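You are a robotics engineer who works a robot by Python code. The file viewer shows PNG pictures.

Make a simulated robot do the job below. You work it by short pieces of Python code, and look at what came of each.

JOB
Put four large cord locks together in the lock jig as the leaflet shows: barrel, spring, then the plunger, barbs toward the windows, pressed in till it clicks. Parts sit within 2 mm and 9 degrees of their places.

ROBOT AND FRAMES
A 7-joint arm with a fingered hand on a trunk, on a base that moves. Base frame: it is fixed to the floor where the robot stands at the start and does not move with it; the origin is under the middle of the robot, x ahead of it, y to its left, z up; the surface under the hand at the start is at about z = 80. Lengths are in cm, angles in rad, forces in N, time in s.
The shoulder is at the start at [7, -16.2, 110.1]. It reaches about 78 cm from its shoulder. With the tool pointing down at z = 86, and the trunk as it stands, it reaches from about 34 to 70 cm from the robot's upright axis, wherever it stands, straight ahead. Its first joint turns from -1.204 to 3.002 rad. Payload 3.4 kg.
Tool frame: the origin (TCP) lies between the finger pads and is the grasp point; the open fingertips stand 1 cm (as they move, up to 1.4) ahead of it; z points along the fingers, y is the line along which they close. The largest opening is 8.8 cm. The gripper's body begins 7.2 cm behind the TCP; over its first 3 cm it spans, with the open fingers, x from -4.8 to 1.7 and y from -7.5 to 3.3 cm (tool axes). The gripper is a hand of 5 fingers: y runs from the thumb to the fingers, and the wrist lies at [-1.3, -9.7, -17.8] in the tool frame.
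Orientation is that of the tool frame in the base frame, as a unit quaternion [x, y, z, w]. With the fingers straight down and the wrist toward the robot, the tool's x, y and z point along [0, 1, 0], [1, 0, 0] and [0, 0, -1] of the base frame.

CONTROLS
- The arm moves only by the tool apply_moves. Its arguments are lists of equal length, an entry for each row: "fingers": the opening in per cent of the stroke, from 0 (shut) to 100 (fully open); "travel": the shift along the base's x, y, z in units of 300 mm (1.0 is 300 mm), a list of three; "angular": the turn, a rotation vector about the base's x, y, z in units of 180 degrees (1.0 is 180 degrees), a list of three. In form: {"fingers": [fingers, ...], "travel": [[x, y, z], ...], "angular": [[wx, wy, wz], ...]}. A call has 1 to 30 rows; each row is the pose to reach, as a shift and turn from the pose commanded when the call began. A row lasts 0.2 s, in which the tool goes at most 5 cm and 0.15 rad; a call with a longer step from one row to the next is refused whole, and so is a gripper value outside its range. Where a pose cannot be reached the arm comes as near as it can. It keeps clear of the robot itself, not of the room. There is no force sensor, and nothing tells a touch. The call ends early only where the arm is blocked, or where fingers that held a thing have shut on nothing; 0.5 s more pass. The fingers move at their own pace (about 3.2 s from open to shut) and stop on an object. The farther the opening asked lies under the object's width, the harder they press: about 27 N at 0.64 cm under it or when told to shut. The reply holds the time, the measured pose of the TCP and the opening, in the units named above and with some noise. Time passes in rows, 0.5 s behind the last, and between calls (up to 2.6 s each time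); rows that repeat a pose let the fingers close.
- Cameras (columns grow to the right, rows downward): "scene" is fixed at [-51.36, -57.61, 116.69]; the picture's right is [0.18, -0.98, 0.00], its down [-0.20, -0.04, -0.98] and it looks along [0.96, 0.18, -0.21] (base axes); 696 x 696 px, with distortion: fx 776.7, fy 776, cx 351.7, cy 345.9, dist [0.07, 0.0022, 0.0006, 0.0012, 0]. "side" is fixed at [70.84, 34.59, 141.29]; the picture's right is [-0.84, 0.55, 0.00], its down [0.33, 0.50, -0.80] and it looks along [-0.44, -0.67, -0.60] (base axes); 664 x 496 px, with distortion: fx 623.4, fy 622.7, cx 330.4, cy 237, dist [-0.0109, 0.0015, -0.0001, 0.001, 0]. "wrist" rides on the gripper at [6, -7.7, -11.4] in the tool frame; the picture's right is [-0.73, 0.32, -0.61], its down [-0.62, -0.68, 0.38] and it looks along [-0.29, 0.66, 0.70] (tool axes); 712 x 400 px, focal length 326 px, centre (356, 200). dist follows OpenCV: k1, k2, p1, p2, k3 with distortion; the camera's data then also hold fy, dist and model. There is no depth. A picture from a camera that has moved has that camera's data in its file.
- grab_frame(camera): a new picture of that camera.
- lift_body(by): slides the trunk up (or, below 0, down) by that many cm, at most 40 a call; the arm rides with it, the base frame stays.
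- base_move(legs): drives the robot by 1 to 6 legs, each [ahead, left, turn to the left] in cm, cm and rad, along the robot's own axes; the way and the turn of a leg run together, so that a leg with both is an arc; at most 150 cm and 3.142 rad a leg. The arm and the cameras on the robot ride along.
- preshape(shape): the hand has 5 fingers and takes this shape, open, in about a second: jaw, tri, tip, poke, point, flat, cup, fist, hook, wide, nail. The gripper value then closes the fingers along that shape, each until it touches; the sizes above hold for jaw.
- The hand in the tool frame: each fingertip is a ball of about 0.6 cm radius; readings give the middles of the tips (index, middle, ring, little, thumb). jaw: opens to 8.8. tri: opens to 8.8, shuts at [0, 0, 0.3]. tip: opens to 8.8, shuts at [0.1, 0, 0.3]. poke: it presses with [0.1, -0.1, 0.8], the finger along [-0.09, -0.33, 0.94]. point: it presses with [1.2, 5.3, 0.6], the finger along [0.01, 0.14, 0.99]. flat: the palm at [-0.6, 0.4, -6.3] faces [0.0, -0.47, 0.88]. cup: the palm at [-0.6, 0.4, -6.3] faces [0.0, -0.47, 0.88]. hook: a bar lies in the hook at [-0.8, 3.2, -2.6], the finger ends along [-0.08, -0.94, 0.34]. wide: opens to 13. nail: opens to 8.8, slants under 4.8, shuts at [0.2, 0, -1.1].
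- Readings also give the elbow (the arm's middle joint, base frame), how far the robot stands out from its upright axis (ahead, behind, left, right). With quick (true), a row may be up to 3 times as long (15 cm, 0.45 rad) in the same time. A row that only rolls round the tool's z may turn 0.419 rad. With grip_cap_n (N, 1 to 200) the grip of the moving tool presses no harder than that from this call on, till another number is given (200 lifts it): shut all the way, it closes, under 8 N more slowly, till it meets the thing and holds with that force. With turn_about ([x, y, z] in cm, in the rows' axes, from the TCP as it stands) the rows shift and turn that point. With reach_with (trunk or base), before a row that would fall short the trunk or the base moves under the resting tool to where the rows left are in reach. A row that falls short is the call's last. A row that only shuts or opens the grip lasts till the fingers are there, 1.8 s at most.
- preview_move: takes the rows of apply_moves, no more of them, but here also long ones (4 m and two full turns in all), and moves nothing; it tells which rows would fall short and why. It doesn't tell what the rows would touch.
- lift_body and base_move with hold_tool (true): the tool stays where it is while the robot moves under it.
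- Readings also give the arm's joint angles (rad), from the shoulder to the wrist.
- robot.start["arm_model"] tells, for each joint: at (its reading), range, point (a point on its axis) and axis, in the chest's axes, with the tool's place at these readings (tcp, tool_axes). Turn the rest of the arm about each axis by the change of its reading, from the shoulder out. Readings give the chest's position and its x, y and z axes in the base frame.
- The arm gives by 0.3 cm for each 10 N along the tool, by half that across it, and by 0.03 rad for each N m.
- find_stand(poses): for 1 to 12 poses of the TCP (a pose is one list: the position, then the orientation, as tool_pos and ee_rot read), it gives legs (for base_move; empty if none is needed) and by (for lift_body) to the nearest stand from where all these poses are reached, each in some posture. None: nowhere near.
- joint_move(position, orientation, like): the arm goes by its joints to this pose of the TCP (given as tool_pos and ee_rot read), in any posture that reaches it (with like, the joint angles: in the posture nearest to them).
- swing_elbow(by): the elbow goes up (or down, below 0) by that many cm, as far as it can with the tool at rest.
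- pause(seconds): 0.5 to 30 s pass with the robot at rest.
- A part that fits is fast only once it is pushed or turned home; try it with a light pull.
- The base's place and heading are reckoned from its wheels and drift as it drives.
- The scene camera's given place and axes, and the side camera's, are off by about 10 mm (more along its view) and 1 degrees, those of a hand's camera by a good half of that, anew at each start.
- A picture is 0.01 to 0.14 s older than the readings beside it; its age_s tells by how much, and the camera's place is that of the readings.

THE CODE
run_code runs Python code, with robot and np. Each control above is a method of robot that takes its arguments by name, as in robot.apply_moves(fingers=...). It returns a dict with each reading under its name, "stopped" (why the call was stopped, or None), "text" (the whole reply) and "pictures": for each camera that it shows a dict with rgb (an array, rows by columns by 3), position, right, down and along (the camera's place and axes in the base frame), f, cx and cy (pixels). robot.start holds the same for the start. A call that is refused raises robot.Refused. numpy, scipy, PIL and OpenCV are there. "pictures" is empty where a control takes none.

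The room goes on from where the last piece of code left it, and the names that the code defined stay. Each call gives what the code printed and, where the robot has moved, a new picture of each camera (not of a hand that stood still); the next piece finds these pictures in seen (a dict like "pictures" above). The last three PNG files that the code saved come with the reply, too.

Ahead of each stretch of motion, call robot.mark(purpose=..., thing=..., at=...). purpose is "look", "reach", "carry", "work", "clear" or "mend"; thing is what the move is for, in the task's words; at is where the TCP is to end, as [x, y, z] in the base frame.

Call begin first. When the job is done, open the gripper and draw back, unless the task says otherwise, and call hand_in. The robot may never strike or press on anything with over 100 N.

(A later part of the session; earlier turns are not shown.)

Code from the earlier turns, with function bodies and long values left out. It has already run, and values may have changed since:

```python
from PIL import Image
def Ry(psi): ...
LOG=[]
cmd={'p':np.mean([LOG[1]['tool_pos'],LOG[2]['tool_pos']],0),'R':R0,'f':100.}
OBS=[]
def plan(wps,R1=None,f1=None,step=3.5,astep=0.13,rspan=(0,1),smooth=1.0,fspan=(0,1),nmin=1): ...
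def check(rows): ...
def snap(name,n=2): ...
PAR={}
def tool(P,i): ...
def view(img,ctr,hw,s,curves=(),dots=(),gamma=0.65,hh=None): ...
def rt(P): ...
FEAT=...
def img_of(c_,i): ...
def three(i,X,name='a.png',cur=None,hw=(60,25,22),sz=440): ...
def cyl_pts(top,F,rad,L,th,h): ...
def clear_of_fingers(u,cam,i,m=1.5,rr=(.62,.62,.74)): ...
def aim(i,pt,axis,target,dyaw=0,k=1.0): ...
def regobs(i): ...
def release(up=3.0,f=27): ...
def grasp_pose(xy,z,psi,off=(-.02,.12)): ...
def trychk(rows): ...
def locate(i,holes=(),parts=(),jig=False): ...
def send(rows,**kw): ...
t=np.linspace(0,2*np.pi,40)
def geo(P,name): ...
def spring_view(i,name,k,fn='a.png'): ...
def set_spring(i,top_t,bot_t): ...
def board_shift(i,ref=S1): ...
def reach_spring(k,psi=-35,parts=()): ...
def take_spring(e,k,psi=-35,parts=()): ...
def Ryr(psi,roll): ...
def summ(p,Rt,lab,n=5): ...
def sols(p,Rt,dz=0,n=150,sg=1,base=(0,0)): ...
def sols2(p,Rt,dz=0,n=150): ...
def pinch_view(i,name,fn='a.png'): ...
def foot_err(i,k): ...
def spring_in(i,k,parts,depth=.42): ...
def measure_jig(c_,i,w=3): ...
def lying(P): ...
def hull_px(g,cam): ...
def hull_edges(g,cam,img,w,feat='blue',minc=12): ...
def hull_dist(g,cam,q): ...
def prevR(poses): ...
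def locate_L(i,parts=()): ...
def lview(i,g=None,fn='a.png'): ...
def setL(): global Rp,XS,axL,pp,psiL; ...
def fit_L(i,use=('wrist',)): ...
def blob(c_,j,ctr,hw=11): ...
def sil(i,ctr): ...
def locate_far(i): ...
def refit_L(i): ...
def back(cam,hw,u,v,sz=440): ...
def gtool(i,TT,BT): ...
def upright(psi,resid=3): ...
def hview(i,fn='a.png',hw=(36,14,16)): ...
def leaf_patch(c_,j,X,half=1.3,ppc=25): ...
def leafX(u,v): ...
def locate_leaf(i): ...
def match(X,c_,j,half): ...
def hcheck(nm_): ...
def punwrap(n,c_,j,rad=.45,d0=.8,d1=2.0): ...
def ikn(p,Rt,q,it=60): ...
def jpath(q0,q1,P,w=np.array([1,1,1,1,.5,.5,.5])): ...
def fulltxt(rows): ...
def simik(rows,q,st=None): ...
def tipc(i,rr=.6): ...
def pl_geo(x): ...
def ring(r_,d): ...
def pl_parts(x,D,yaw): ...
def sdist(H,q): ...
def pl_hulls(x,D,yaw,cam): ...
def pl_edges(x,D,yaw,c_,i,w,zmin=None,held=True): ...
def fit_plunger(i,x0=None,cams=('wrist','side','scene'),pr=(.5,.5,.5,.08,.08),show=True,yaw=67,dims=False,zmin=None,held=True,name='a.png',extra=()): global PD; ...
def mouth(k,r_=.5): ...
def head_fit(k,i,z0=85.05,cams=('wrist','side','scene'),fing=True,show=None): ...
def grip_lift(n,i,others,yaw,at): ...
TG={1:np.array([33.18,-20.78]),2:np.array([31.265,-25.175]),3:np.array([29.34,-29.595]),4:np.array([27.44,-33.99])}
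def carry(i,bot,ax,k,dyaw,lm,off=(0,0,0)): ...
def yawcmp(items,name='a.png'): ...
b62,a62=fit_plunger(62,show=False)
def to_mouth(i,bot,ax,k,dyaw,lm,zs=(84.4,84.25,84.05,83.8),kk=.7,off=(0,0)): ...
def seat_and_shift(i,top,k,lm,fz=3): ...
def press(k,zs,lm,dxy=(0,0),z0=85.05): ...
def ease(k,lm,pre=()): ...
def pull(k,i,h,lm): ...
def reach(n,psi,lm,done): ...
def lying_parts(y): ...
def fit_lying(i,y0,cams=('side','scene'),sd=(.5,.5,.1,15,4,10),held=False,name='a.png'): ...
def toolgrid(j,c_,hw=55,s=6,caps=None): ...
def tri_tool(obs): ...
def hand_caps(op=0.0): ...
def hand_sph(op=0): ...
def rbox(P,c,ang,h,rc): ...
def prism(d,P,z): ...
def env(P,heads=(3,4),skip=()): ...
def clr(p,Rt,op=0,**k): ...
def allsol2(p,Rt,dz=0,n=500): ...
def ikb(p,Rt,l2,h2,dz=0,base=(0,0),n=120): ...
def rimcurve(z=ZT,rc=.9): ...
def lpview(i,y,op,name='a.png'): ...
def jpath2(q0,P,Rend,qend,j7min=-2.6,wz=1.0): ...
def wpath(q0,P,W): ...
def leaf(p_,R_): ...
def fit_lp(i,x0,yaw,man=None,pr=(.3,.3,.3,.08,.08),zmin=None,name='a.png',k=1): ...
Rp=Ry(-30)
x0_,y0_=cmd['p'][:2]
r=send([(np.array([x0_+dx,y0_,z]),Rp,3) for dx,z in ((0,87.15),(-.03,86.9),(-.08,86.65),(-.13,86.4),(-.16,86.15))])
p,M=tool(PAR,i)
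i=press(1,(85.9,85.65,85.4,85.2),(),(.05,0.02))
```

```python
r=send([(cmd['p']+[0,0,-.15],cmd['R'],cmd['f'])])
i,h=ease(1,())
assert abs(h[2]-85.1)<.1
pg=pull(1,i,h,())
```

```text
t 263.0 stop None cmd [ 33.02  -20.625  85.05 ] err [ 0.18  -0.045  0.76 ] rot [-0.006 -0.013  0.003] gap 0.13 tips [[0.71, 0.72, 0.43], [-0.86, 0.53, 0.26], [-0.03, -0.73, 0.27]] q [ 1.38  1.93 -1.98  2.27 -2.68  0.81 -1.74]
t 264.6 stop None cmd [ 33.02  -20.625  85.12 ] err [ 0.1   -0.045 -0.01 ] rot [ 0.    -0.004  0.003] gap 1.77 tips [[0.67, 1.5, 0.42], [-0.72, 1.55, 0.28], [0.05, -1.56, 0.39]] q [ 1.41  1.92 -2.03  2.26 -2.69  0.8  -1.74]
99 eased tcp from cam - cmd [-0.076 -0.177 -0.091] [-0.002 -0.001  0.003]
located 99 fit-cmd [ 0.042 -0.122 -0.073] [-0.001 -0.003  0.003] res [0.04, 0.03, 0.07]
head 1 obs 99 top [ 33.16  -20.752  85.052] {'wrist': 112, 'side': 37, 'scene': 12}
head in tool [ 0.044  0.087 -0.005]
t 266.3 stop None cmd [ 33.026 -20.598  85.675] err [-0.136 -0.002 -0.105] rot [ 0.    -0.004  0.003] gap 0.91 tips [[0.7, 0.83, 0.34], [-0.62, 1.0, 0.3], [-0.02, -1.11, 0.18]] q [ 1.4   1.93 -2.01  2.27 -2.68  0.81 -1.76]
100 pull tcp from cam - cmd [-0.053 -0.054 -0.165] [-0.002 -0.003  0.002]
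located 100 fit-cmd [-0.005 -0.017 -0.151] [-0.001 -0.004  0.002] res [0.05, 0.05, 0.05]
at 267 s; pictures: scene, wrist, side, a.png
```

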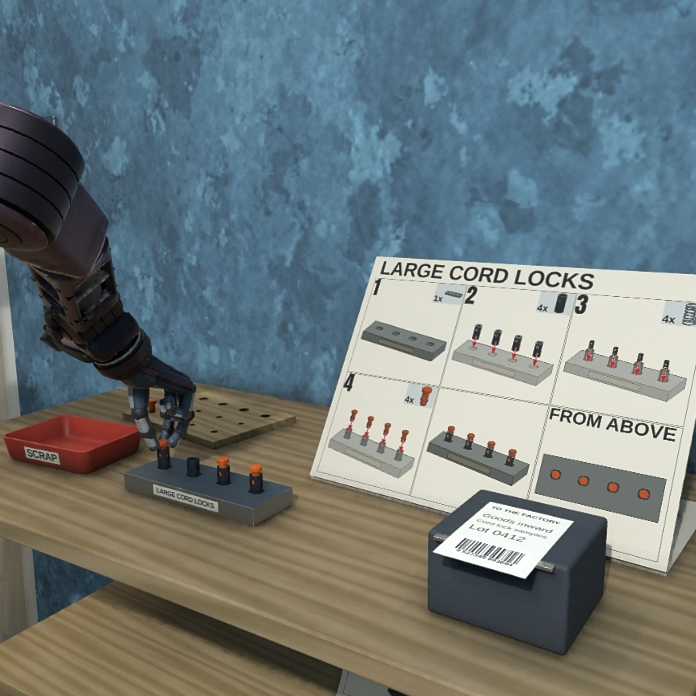

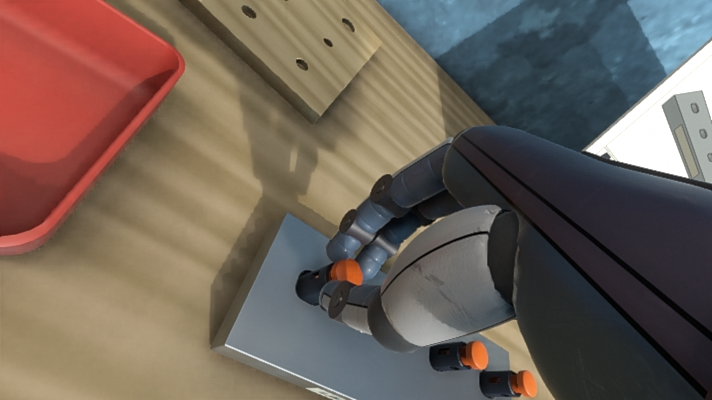

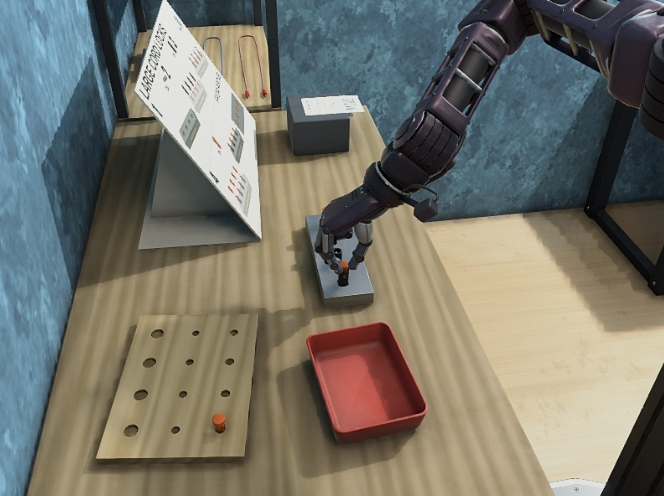

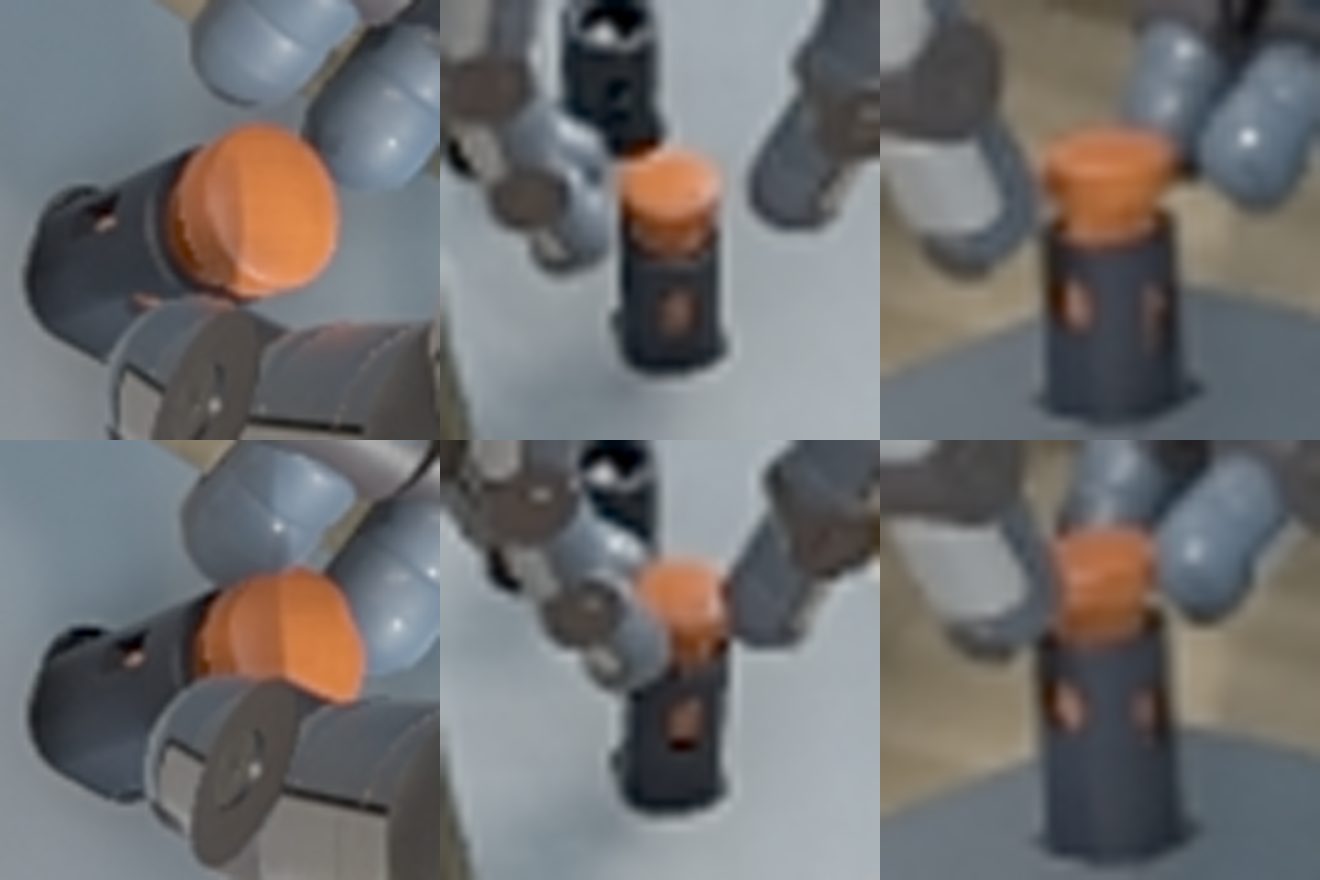

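```python
r=send([(pg+[.05,-.02,.15],cmd['R'],0),(pg+[.06,-.03,-.1],cmd['R'],0)])
r=send(release(3.0,24))
qn=np.array(LOG[-1]['joint angles'])
for psi in (-60,-66,-72,-78):
    pg_,Rg=grasp_pose(PAR['xP1'],83.15,psi,off=(0.03,.09))
    rows=plan([cmd['p']+[0,0,3.2],pg_+[-.3,-.2,3.6],pg_],Rg,28,step=2.8,astep=0.1,smooth=1.0,fspan=(0.1,.5),rspan=(.3,.88))
    tl=[(pg_+[0,0,1.5],Rg,0),(pg_+[-4,-3,4.0],Ry(psi+12),0),(np.r_[TG[2],88.5],Ry(psi+55),0),(np.r_[TG[2],85],Ry(psi+55),0),(np.r_[TG[2],85],Ry(psi+64),0)]
    S=simik(rows+tl,qn); print(psi,trychk(rows+tl),'j6',S[-12:,5].round(2),S[-6].round(2),S[-3].round(2),S[-1,4:].round(2))
```

```text
t 267.3 stop None cmd [ 33.086 -20.628  85.125] err [-0.076 -0.042  0.005] rot [ 0.    -0.004  0.003] gap 0.76 tips [[0.69, 0.79, 0.3], [-0.77, 1.05, 0.33], [-0.02, -1.11, 0.18]] q [ 1.41  1.92 -2.03  2.26 -2.69  0.8  -1.74]
t 268.6 stop None cmd [ 33.086 -20.628  85.125] err [-0.066 -0.052 -0.015] rot [ 0.    -0.004  0.003] gap 2.05 tips [[0.67, 1.68, 0.34], [-0.8, 1.64, 0.41], [-0.07, -1.71, 0.37]] q [ 1.41  1.92 -2.03  2.26 -2.7   0.8  -1.74]
-60 ok j6 [1.31 1.37 1.41 1.41 1.41 1.39 1.37 1.4  1.31 0.44 0.33 0.38] [ 1.44  0.85 -1.9   1.59 -2.31  1.37 -1.12] [ 1.29  2.07 -1.81  2.03 -1.75  0.44 -3.  ] [-1.47  0.38 -3.  ]
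-66 ok j6 [1.35 1.41 1.41 1.41 1.41 1.39 1.37 1.4  1.33 0.56 0.48 0.34] [ 1.51  0.8  -2.02  1.55 -2.22  1.37 -1.01] [ 1.48  2.1  -1.9   2.07 -1.94  0.56 -2.82] [-1.73  0.34 -3.  ]
-72 ok j6 [1.41 1.41 1.41 1.41 1.41 1.39 1.37 1.4  1.34 0.69 0.61 0.48] [ 1.57  0.74 -2.12  1.5  -2.12  1.37 -0.91] [ 1.64  2.14 -1.98  2.11 -2.08  0.69 -2.67] [-1.95  0.48 -2.9 ]
-78 ok j6 [1.41 1.41 1.41 1.41 1.41 1.39 1.37 1.39 1.35 0.82 0.73 0.6 ] [ 1.61  0.69 -2.19  1.45 -2.02  1.37 -0.83] [ 1.77  2.16 -2.04  2.14 -2.18  0.82 -2.54] [-2.11  0.6  -2.73]
at 269 s; pictures: scene, wrist, side
```

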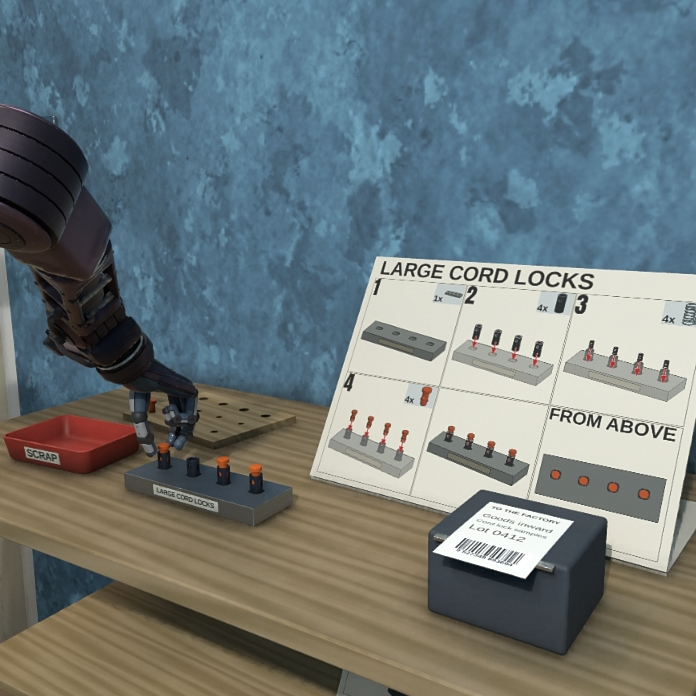

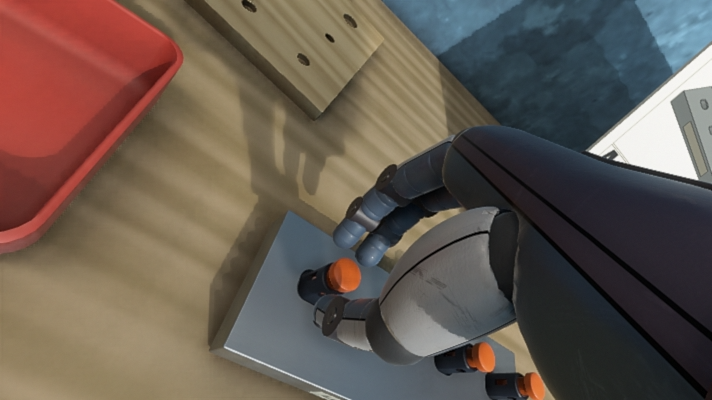

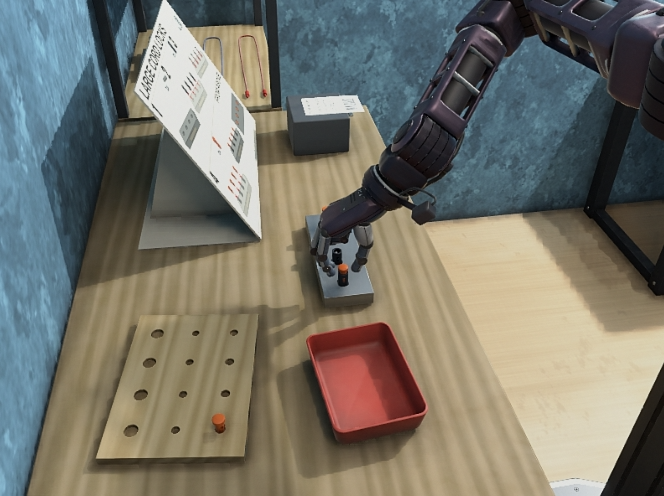

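```python
CO=np.array([0.06,-0.08,-0.1])
pg_,Rg=grasp_pose(PAR['xP1'],83.15,-72,off=(0.03,.09))
robot.mark(purpose='reach',thing='plunger',at=[float(a) for a in pg_])
rows=plan([cmd['p']+[0,0,3.2],pg_+[-.3,-.2,4.4],pg_+[0,0,1.5]],Rg,28,step=2.4,astep=0.08,smooth=1.0,fspan=(0.1,.5),rspan=(.25,.9))
check(rows); r=send(rows,grip_cap_n=10)
snap('P1 hover',3); i=len(OBS)-1; regobs(i); locate(i,parts=('P1',))
p,M=tool(PAR,i); print('top in tool',M.T@(geo(PAR,'P1')[0]-p))
for k in (1,3,4): head_fit(k,i,cams=('scene',),fing=False)
three(i,geo(PAR,'P1')[0]-[0,0,.5],cur=[cyl_pts(*geo(PAR,'P1'),t,0*t)])
Image.fromarray(np.hstack([punwrap('P1',c_,i) for c_ in ('wrist','side','scene')])).save('b.png')
```

```text
t 273.3 stop None cmd [57.814 -8.268 84.75 ] err [ 0.116 -0.142 -0.13 ] rot [-0.001  0.004 -0.001] gap 2.27 tips [[0.68, 1.8, 0.25], [-0.83, 1.79, 0.34], [0.06, -1.85, 0.31]] q [ 1.57  0.75 -2.09  1.51 -2.13  1.4  -0.92]
101 P1 hover tcp from cam - cmd [ 0.169  0.083 -0.128] [-0.003  0.004  0.001]
located 101 fit-cmd [ 0.059 -0.071 -0.12 ] [-0.002  0.004  0.   ] res [0.08]
top in tool [0.036 0.099 1.551]
head 1 obs 101 top [ 33.18  -20.751  85.037] {'scene': 38}
head 3 obs 101 top [ 29.325 -29.545  85.121] {'scene': 40}
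head 4 obs 101 top [ 27.443 -33.996  85.126] {'scene': 42}
at 273 s; pictures: scene, wrist, side, a.png, b.png
```

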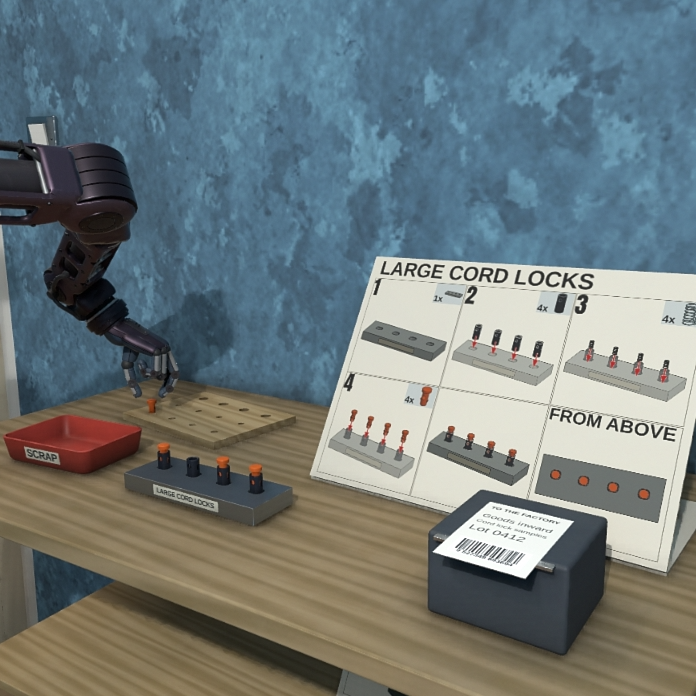

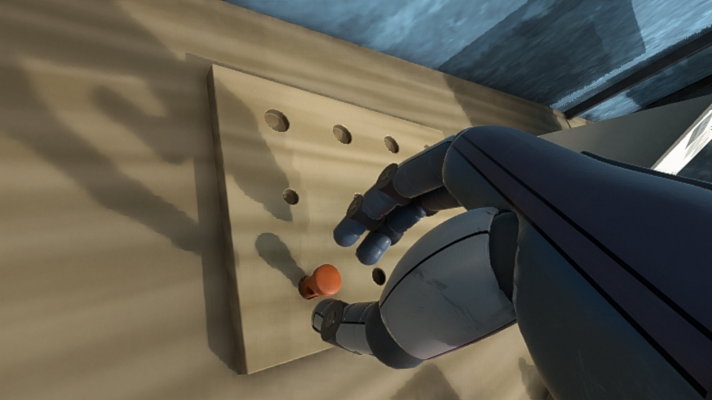

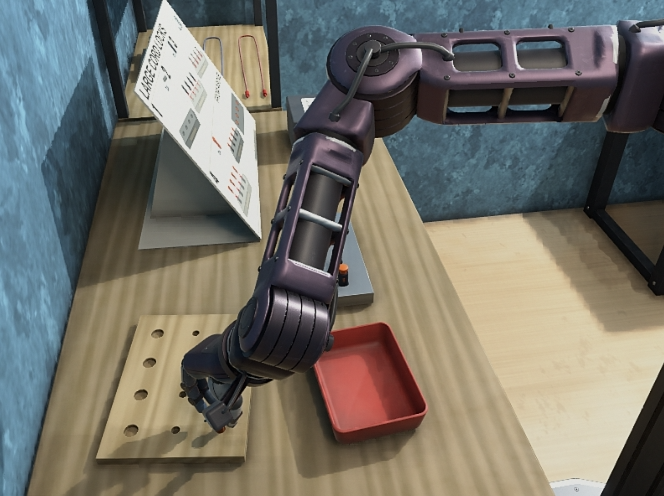

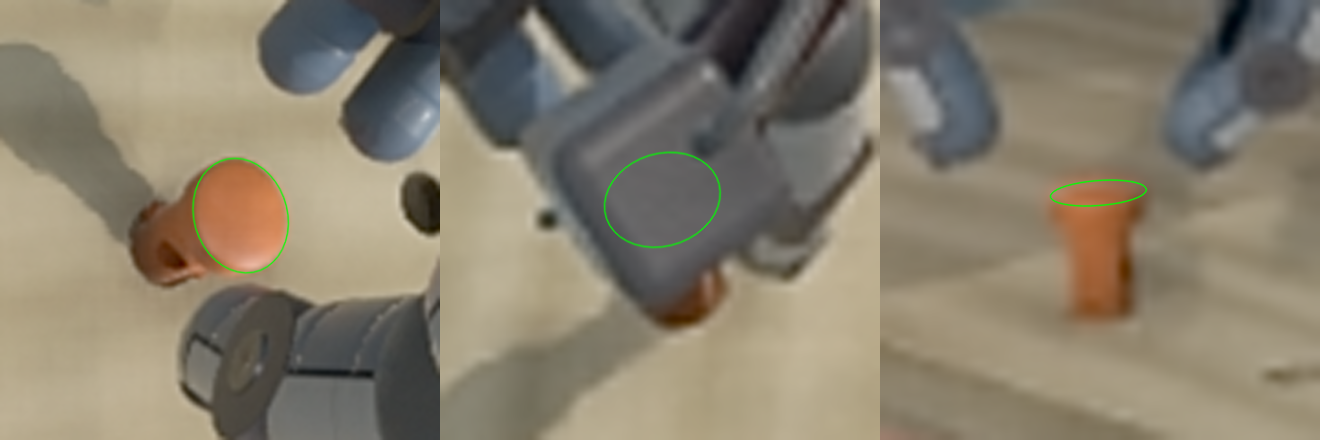

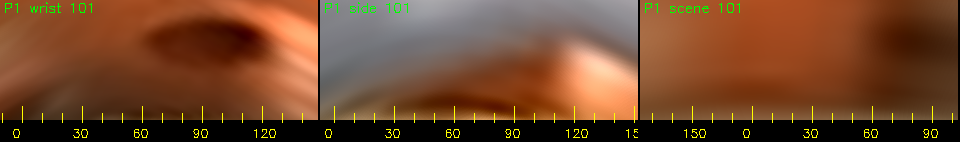

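```python
pg_=cmd['p']+[0,0,-1.53]
rows=plan([pg_],Ry(-73.5),25,step=.6,nmin=3); check(rows); r=send(rows)
snap('P1 around',2); i=len(OBS)-1; regobs(i); locate(i,parts=('P1',))
p,M=tool(PAR,i); print('top in tool',M.T@(geo(PAR,'P1')[0]-p))
three(i,geo(PAR,'P1')[0]-[0,0,.5],cur=[cyl_pts(*geo(PAR,'P1'),t,0*t)]+tipc(i));
```

```text
t 274.3 stop None cmd [57.814 -8.268 83.22 ] err [ 0.246 -0.002  0.09 ] rot [ 0.002  0.002 -0.001] gap 2.14 tips [[0.7, 1.67, 0.34], [-0.79, 1.69, 0.39], [0.03, -1.76, 0.3]] q [ 1.58  0.71 -2.17  1.47 -2.09  1.35 -0.88]
102 P1 around tcp from cam - cmd [ 0.03  -0.068 -0.026] [-0.001  0.005  0.003]
located 102 fit-cmd [ 0.082 -0.058 -0.029] [0.001 0.004 0.001] res [0.09]
top in tool [0.005 0.104 0.112]
at 274 s; pictures: scene, wrist, side, a.png
```

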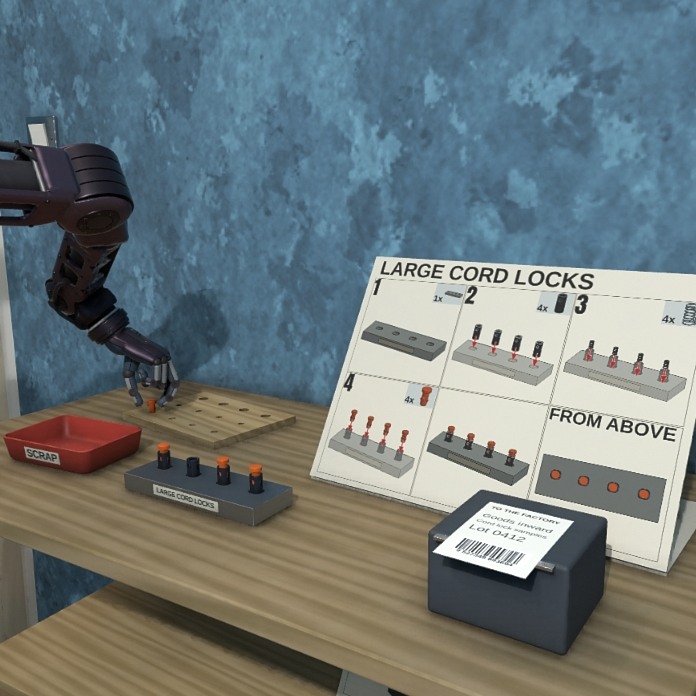

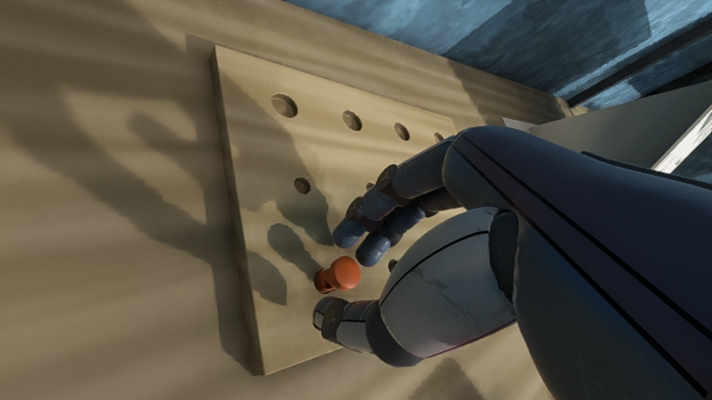

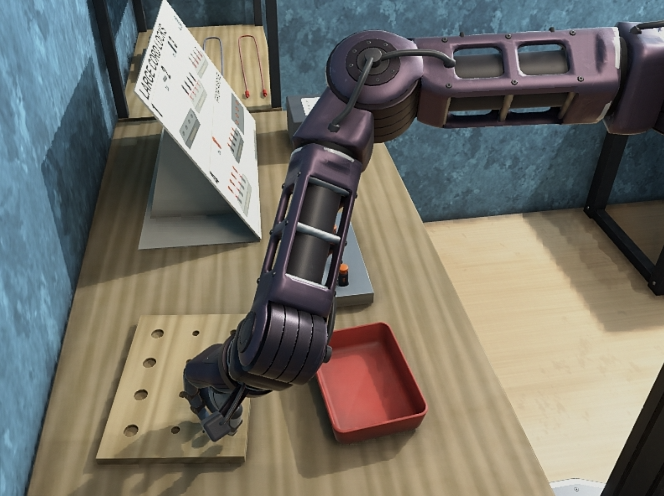

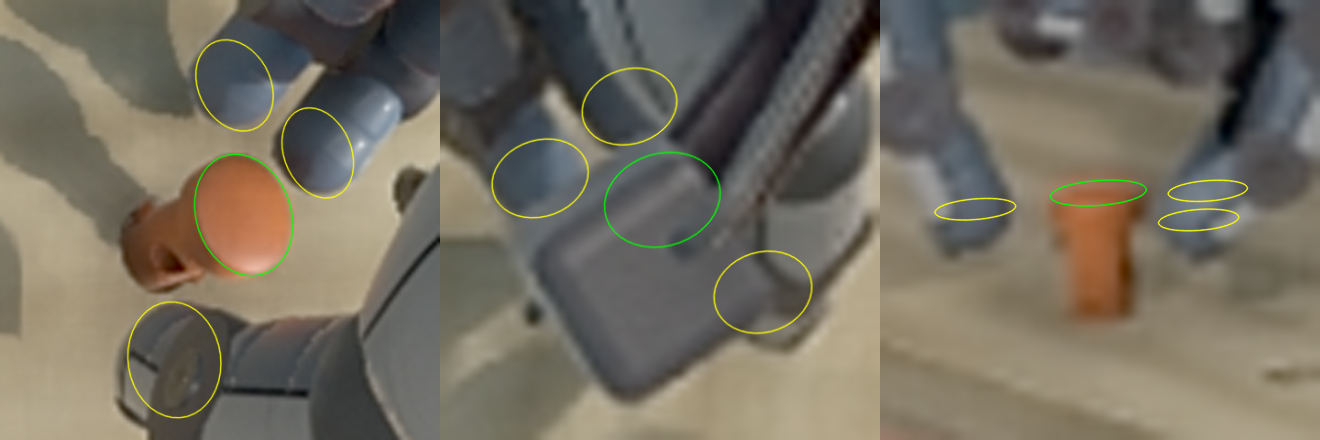

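```python
r=send([(cmd['p']+[0,0,-.03],cmd['R'],22),(cmd['p']+[0,0,-.03],cmd['R'],0)],grip_cap_n=9)
snap('P1 grip',2); i=len(OBS)-1; regobs(i)
Image.fromarray(np.hstack([view(img_of('wrist',j),(340,272),40,6) for j in (60,73,i)])).save('b.png')
three(i,geo(PAR,'P1')[0]-[0,0,.5],cur=[cyl_pts(*geo(PAR,'P1'),t,0*t)]+tipc(i));
```

```text
t 276.1 stop None cmd [57.814 -8.268 83.19 ] err [ 0.206 -0.012  0.14 ] rot [-0.     0.002 -0.001] gap 0.82 tips [[0.8, 1.07, 0.43], [-0.79, 0.8, 0.34], [-0.01, -0.99, 0.21]] q [ 1.58  0.71 -2.17  1.48 -2.09  1.35 -0.88]
103 P1 grip tcp from cam - cmd [-0.001 -0.075  0.01 ] [-0.001  0.005  0.003]
at 276 s; pictures: scene, wrist, side, b.png, a.png
```

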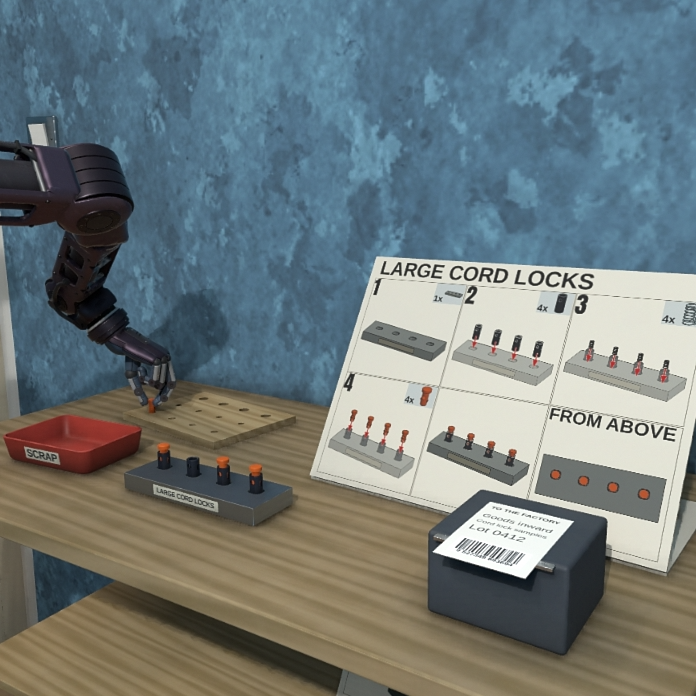

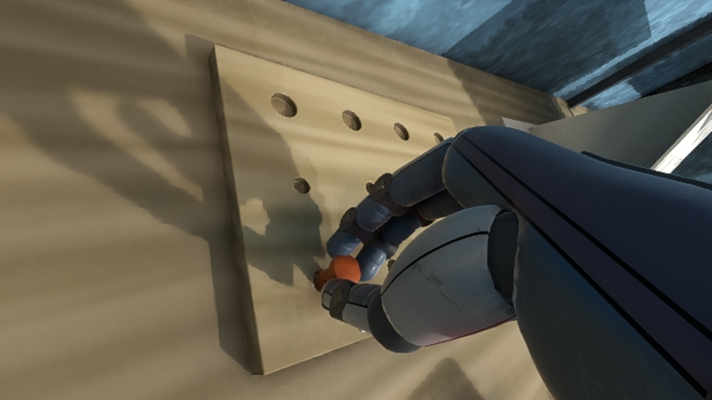

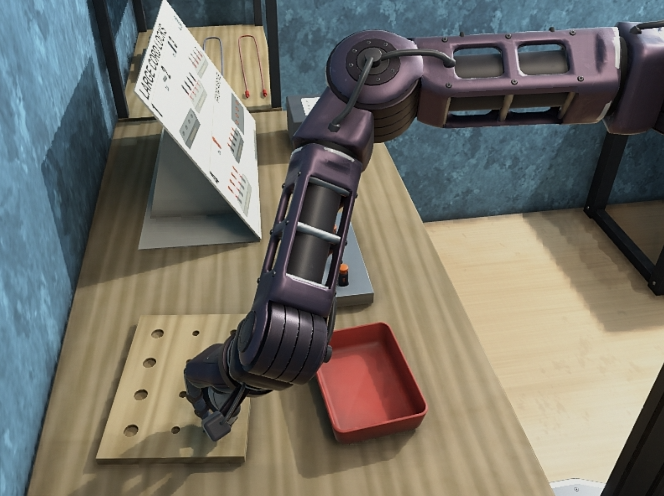

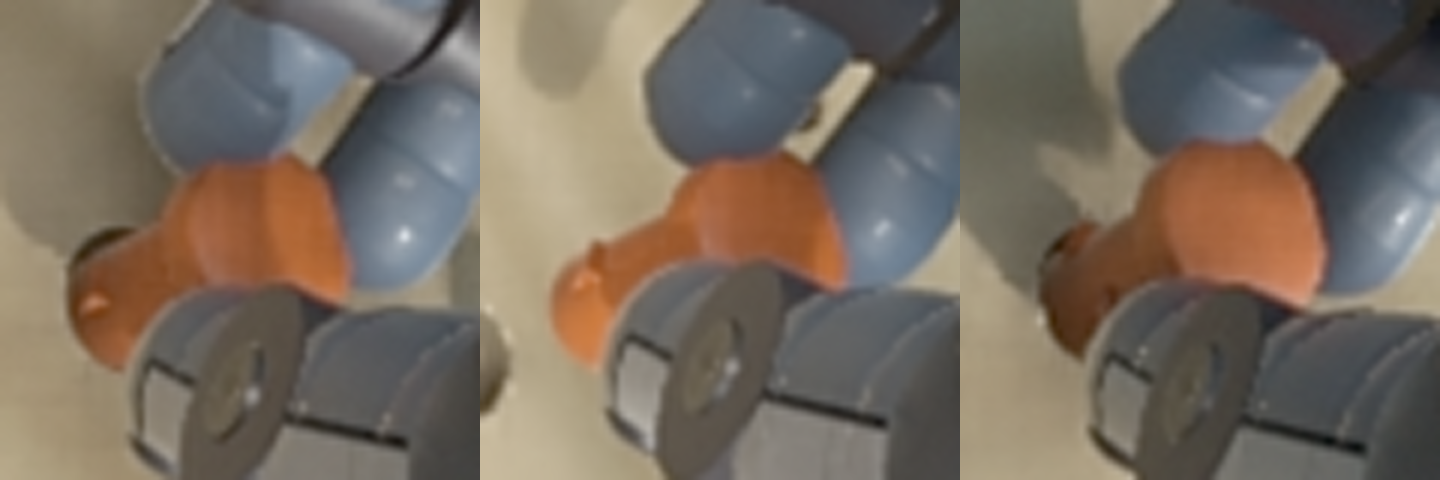

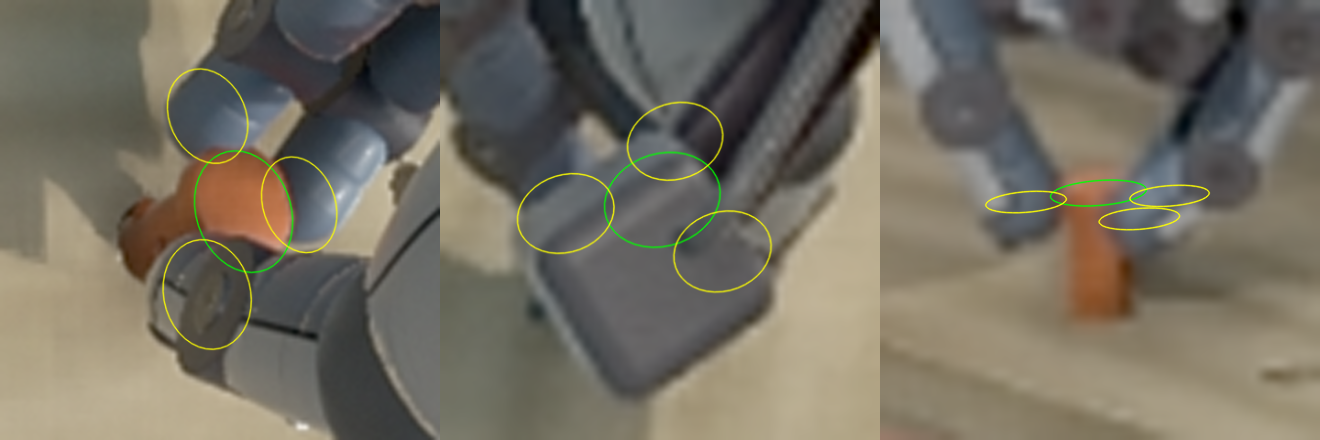

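```python
robot.mark(purpose='carry',thing='plunger',at=[31.27,-25.18,86.0])
r=send([(cmd['p']+[0,0,dz],cmd['R'],0) for dz in (.2,.4)])
snap('P1 lift0',2); i=len(OBS)-1; regobs(i)
snap('P1 lift0b',2); regobs(i+1)
Image.fromarray(np.hstack([view(img_of('wrist',j),(340,272),40,6) for j in (i-1,i,i+1)])).save('b.png')
for j in (i-1,i,i+1):
    f_=FEAT['orange2'](img_of('wrist',j))[250:285,330:365]; w_=np.clip(f_/35,0,1)*(f_>15); Y,X_=np.mgrid[250:285,330:365]; print(j,(w_*X_).sum()/w_.sum(),(w_*Y).sum()/w_.sum(),w_.sum())
```

```text
t 277.0 stop None cmd [57.814 -8.268 83.59 ] err [0.006 0.068 0.01 ] rot [ 0.002  0.002 -0.001] gap 0.78 tips [[0.8, 1.07, 0.43], [-0.65, 0.92, 0.3], [-0.01, -0.99, 0.21]] q [ 1.62  0.7  -2.23  1.48 -2.06  1.32 -0.86]
104 P1 lift0 tcp from cam - cmd [-0.091  0.031 -0.013] [-0.     0.004  0.002]
105 P1 lift0b tcp from cam - cmd [-0.091  0.031 -0.013] [-0.     0.004  0.002]
103 345.3320595716824 268.7960094497219 759.16064
104 345.20159363827844 268.28561450966646 725.5232
105 345.222467794145 268.29545350941527 730.70715
at 277 s; pictures: scene, wrist, side, b.png
```

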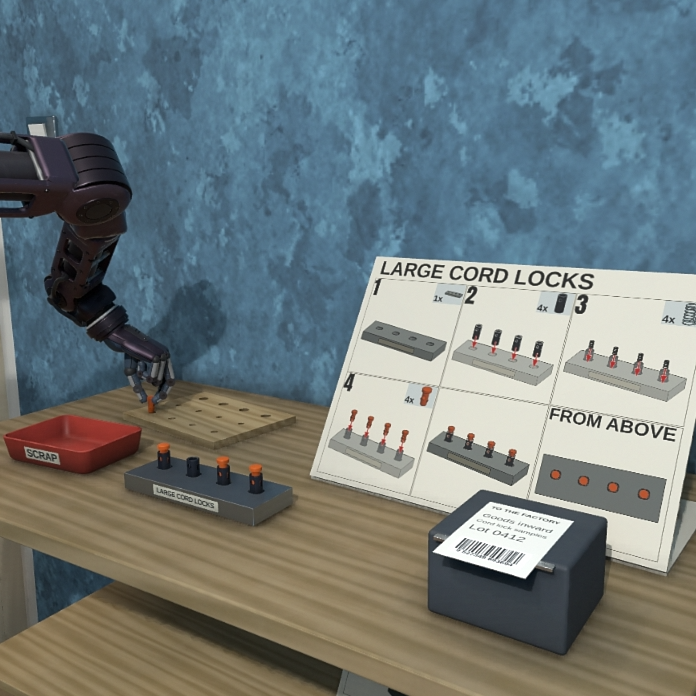

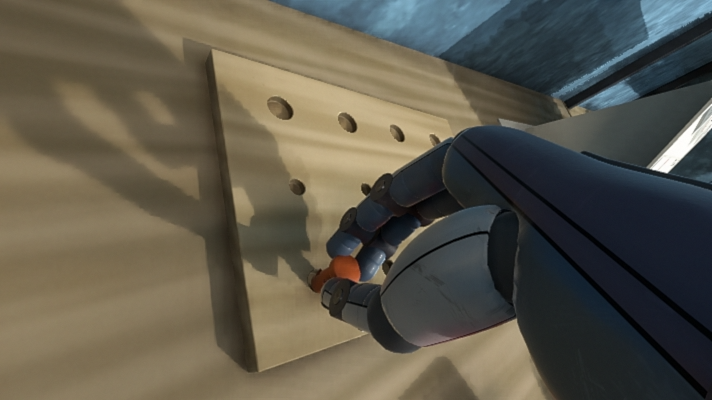

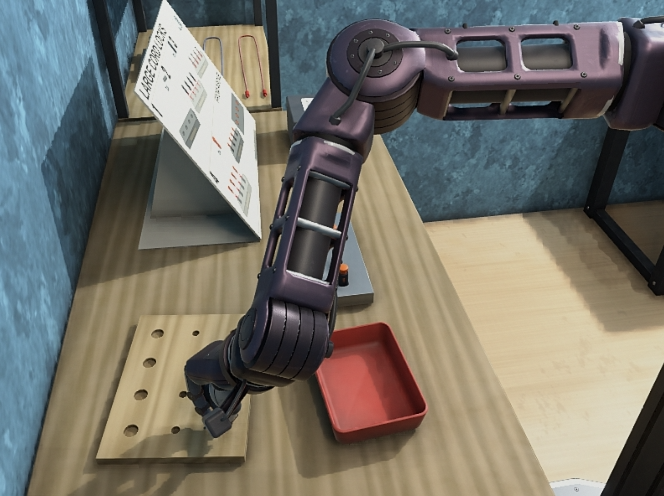

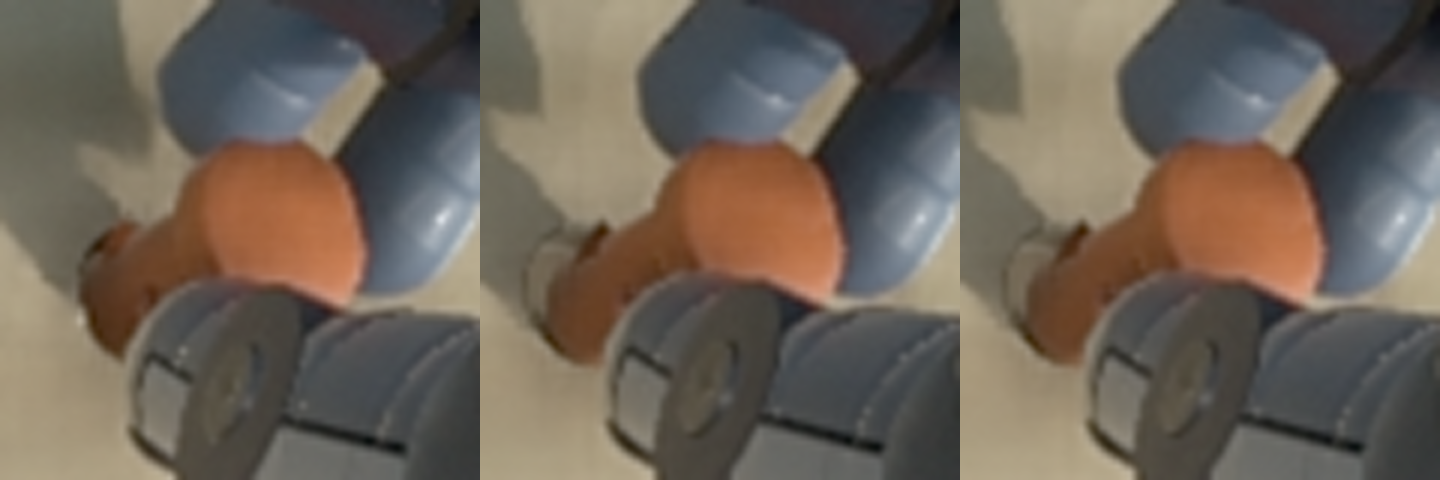

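```python
i=len(OBS)-1
bot,ax=fit_plunger(i,cams=('wrist','scene'),yaw=5,pr=(.15,.15,.1,.06,.06),show=False,x0=np.r_[tool(PAR,i)[0]+tool(PAR,i)[1]@[.03,.03,2.55],0,0])
pc,Rc=aim(i,bot,ax,np.r_[TG[2],84.8],dyaw=62,k=0.6); print(pc)
robot.mark(purpose='carry',thing='plunger',at=[float(a) for a in pc-[0,0,1.5]])
rows=plan([cmd['p']+[0,0,2.2],cmd['p']+[-4,-3,4.6],pc+[2,.3,1.4],pc],Rc,0,step=2.2,astep=0.09,smooth=.8,rspan=(.02,.92))
S=simik(rows,np.array(LOG[-1]['joint angles'])); print(len(rows),S[:,5].round(2),S[-1].round(2))
check(rows+[(pc-[0,0,2.4],Rc,0)]); r=send(rows)
snap('over BJ2',4); j=len(OBS)-1; regobs(j); locate(j,parts=('BJ2',),jig=True)
p0_,M0_=tool(PAR,i); p,M=tool(PAR,j); b0=p+M@M0_.T@(bot-p0_); a0=M@M0_.T@ax; print('carried estimate',b0,a0[:2])
bot,ax=fit_plunger(j,x0=np.r_[b0,a0[:2]],extra=[mouth(2)]); i=j; print('target',TG[2])
yawcmp([(62,b62,a62,4),(i,bot,ax,2)],'b.png')
```

```text
plunger bottom [57.913 -8.21  81.2  ] top [57.968 -8.303 83.685] tilt [ 0.022 -0.038] | in tool: top [ 0.139  0.076 -0.137] bottom [ 0.12  -0.026  2.348] [49, 24] [0.11, 0.21]
[ 31.212 -25.292  87.189]
18 [1.34 1.33 1.32 1.3  1.28 1.25 1.22 1.18 1.14 1.1  1.05 1.   0.94 0.86 0.79 0.73 0.7  0.68] [ 1.78  2.17 -2.08  2.05 -1.97  0.68 -2.92]
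t 281.9 stop None cmd [ 31.212 -25.292  87.189] err [-0.012  0.042  0.021] rot [ 0.005  0.003 -0.002] gap 0.9 tips [[0.7, 0.9, 0.3], [-0.65, 0.92, 0.3], [-0.01, -0.99, 0.21]] q [ 1.43  2.08 -1.97  2.05 -2.05  0.44 -2.7 ]
106 over BJ2 tcp from cam - cmd [-0.024 -0.118 -0.015] [0.004 0.002 0.   ]
located 106 fit-cmd [-0.065 -0.002 -0.059] [ 0.004  0.002 -0.001] res [0.18, 0.12, 0.08, 0.07]
carried estimate [ 31.202 -25.159  84.783] [ 0.017 -0.006]
plunger bottom [ 31.212 -25.083  84.74 ] top [ 31.411 -25.317  87.208] tilt [ 0.08  -0.094] | in tool: top [ 0.031  0.265 -0.072] bottom [ 0.196 -0.032  2.392] [62, 21, 33] [0.15, 0.11, 0.3]
target [ 31.265 -25.175]
62 cord hole at 156.74098061831336
106 cord hole at 178.41572611161558
at 282 s; pictures: scene, wrist, side, a.png, b.png
```

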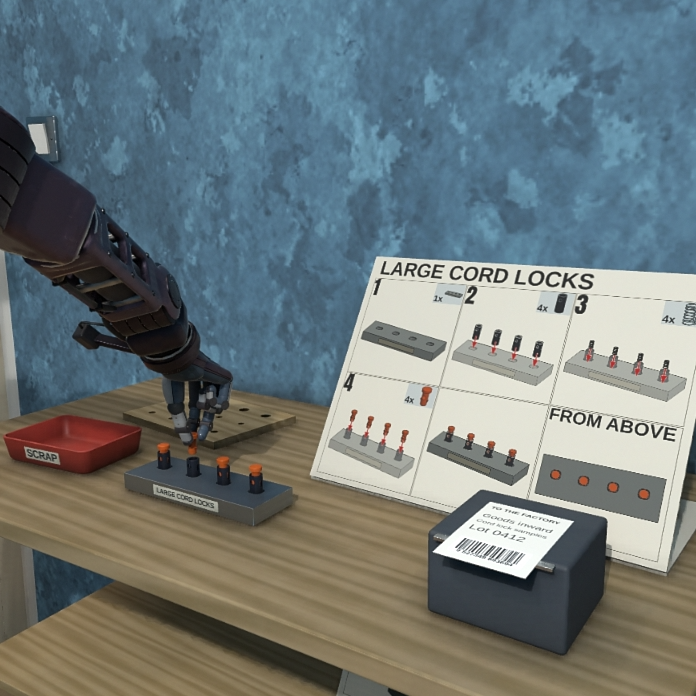

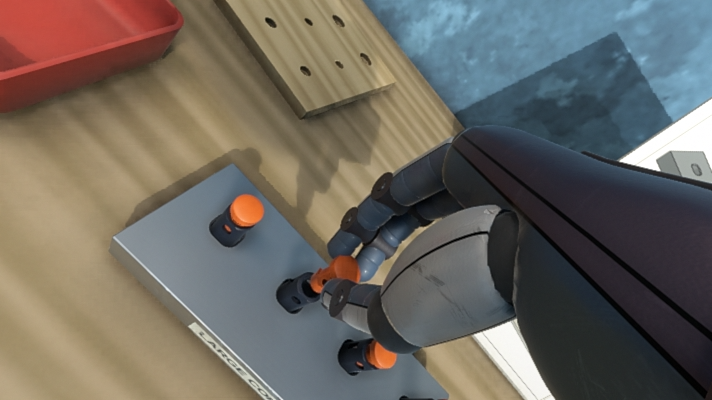

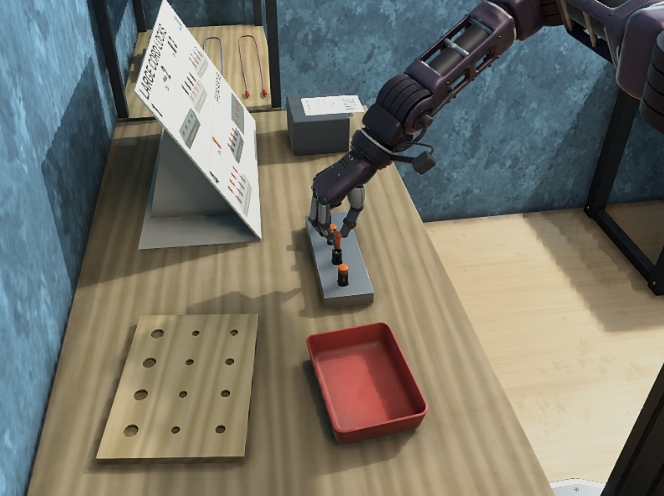

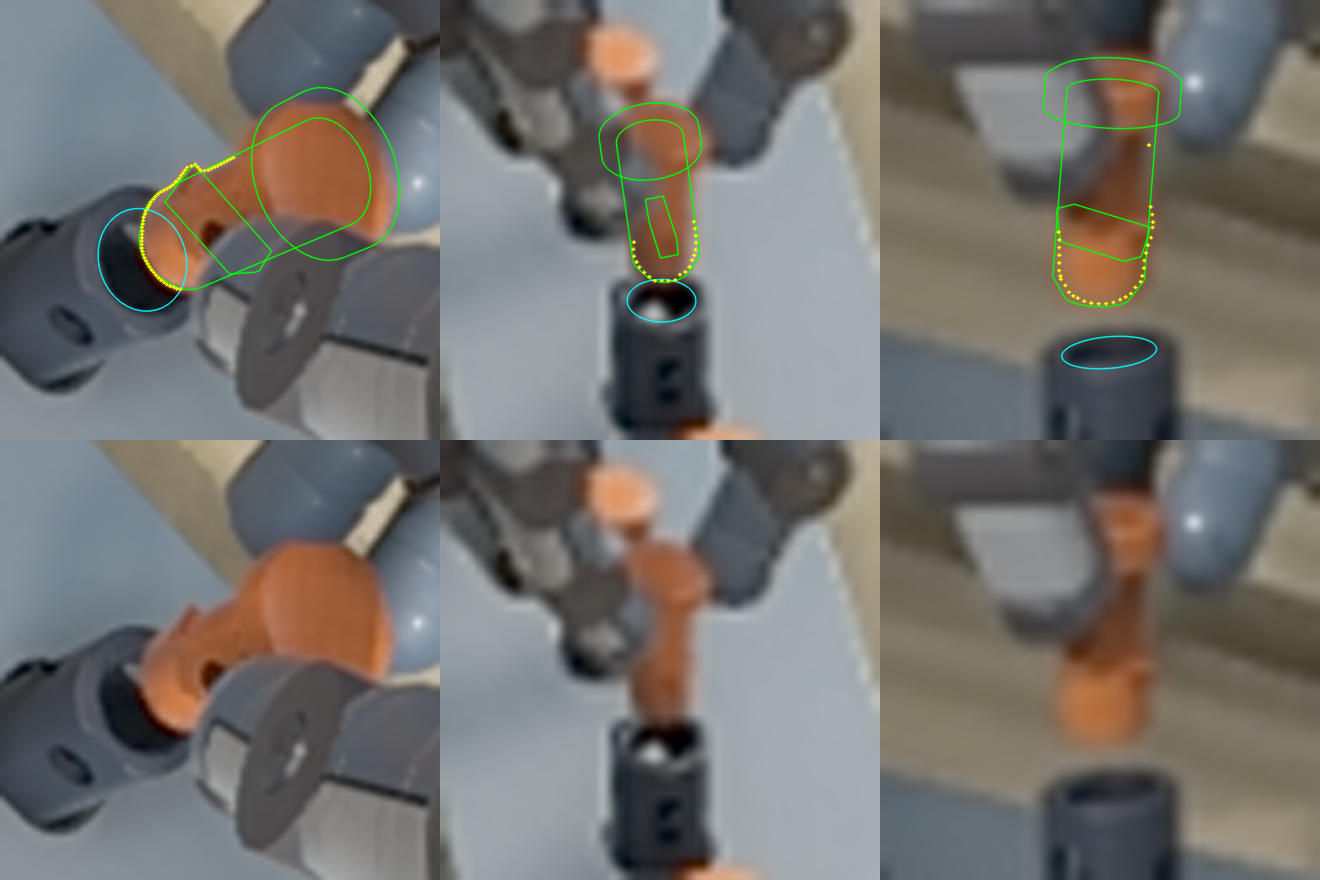

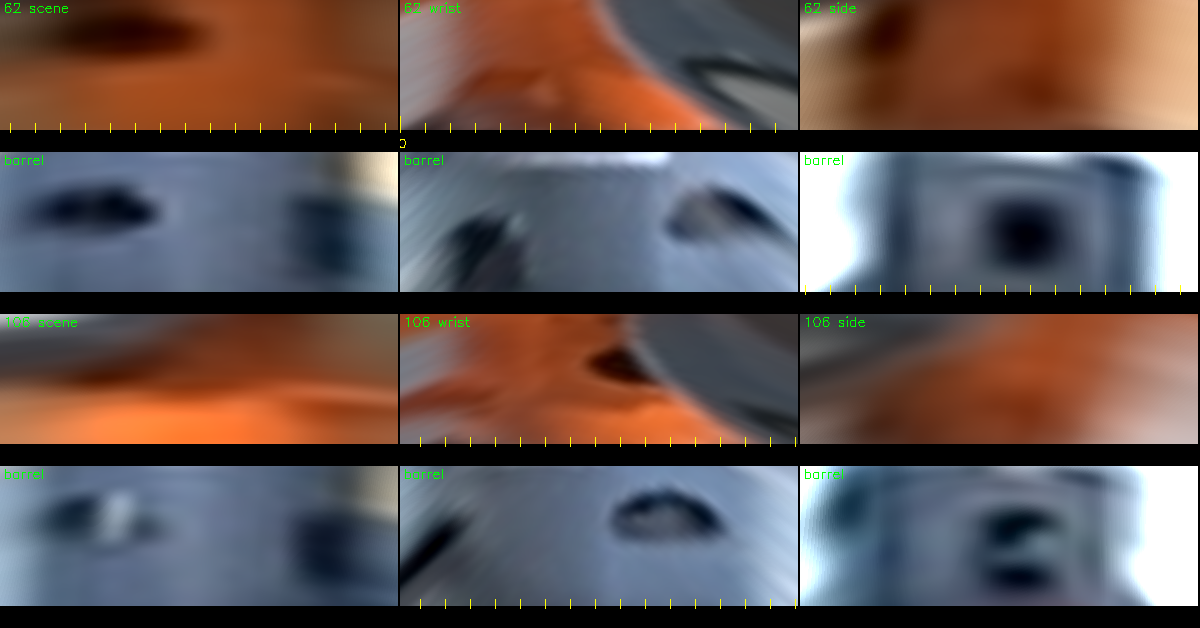

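```python
_cof=clear_of_fingers
def clear_of_fingers(u,cam,i,m=1.5,rr=None): return _cof(u,cam,i,m=0.3,rr=(.5,.5,.62))
bot,ax=fit_plunger(i,x0=np.r_[31.21,-25.1,84.72,.02,-.05],extra=[mouth(2)],pr=(.2,.2,.2,.04,.04))
clear_of_fingers=_cof
yawcmp([(i,bot,ax,2)],'b.png')
Image.fromarray(np.hstack([view(img_of('wrist',j),(340,272),40,6) for j in (105,106)])).save('c.png')
```

```text
plunger bottom [ 31.242 -25.1    84.731] top [ 31.267 -25.213  87.215] tilt [ 0.01  -0.046] | in tool: top [ 0.104  0.103 -0.082] bottom [0.185 0.    2.402] [93, 24, 32] [0.17, 0.06, 0.39]
106 cord hole at 1.1206631775026494
at 282 s; pictures: a.png, b.png, c.png
```

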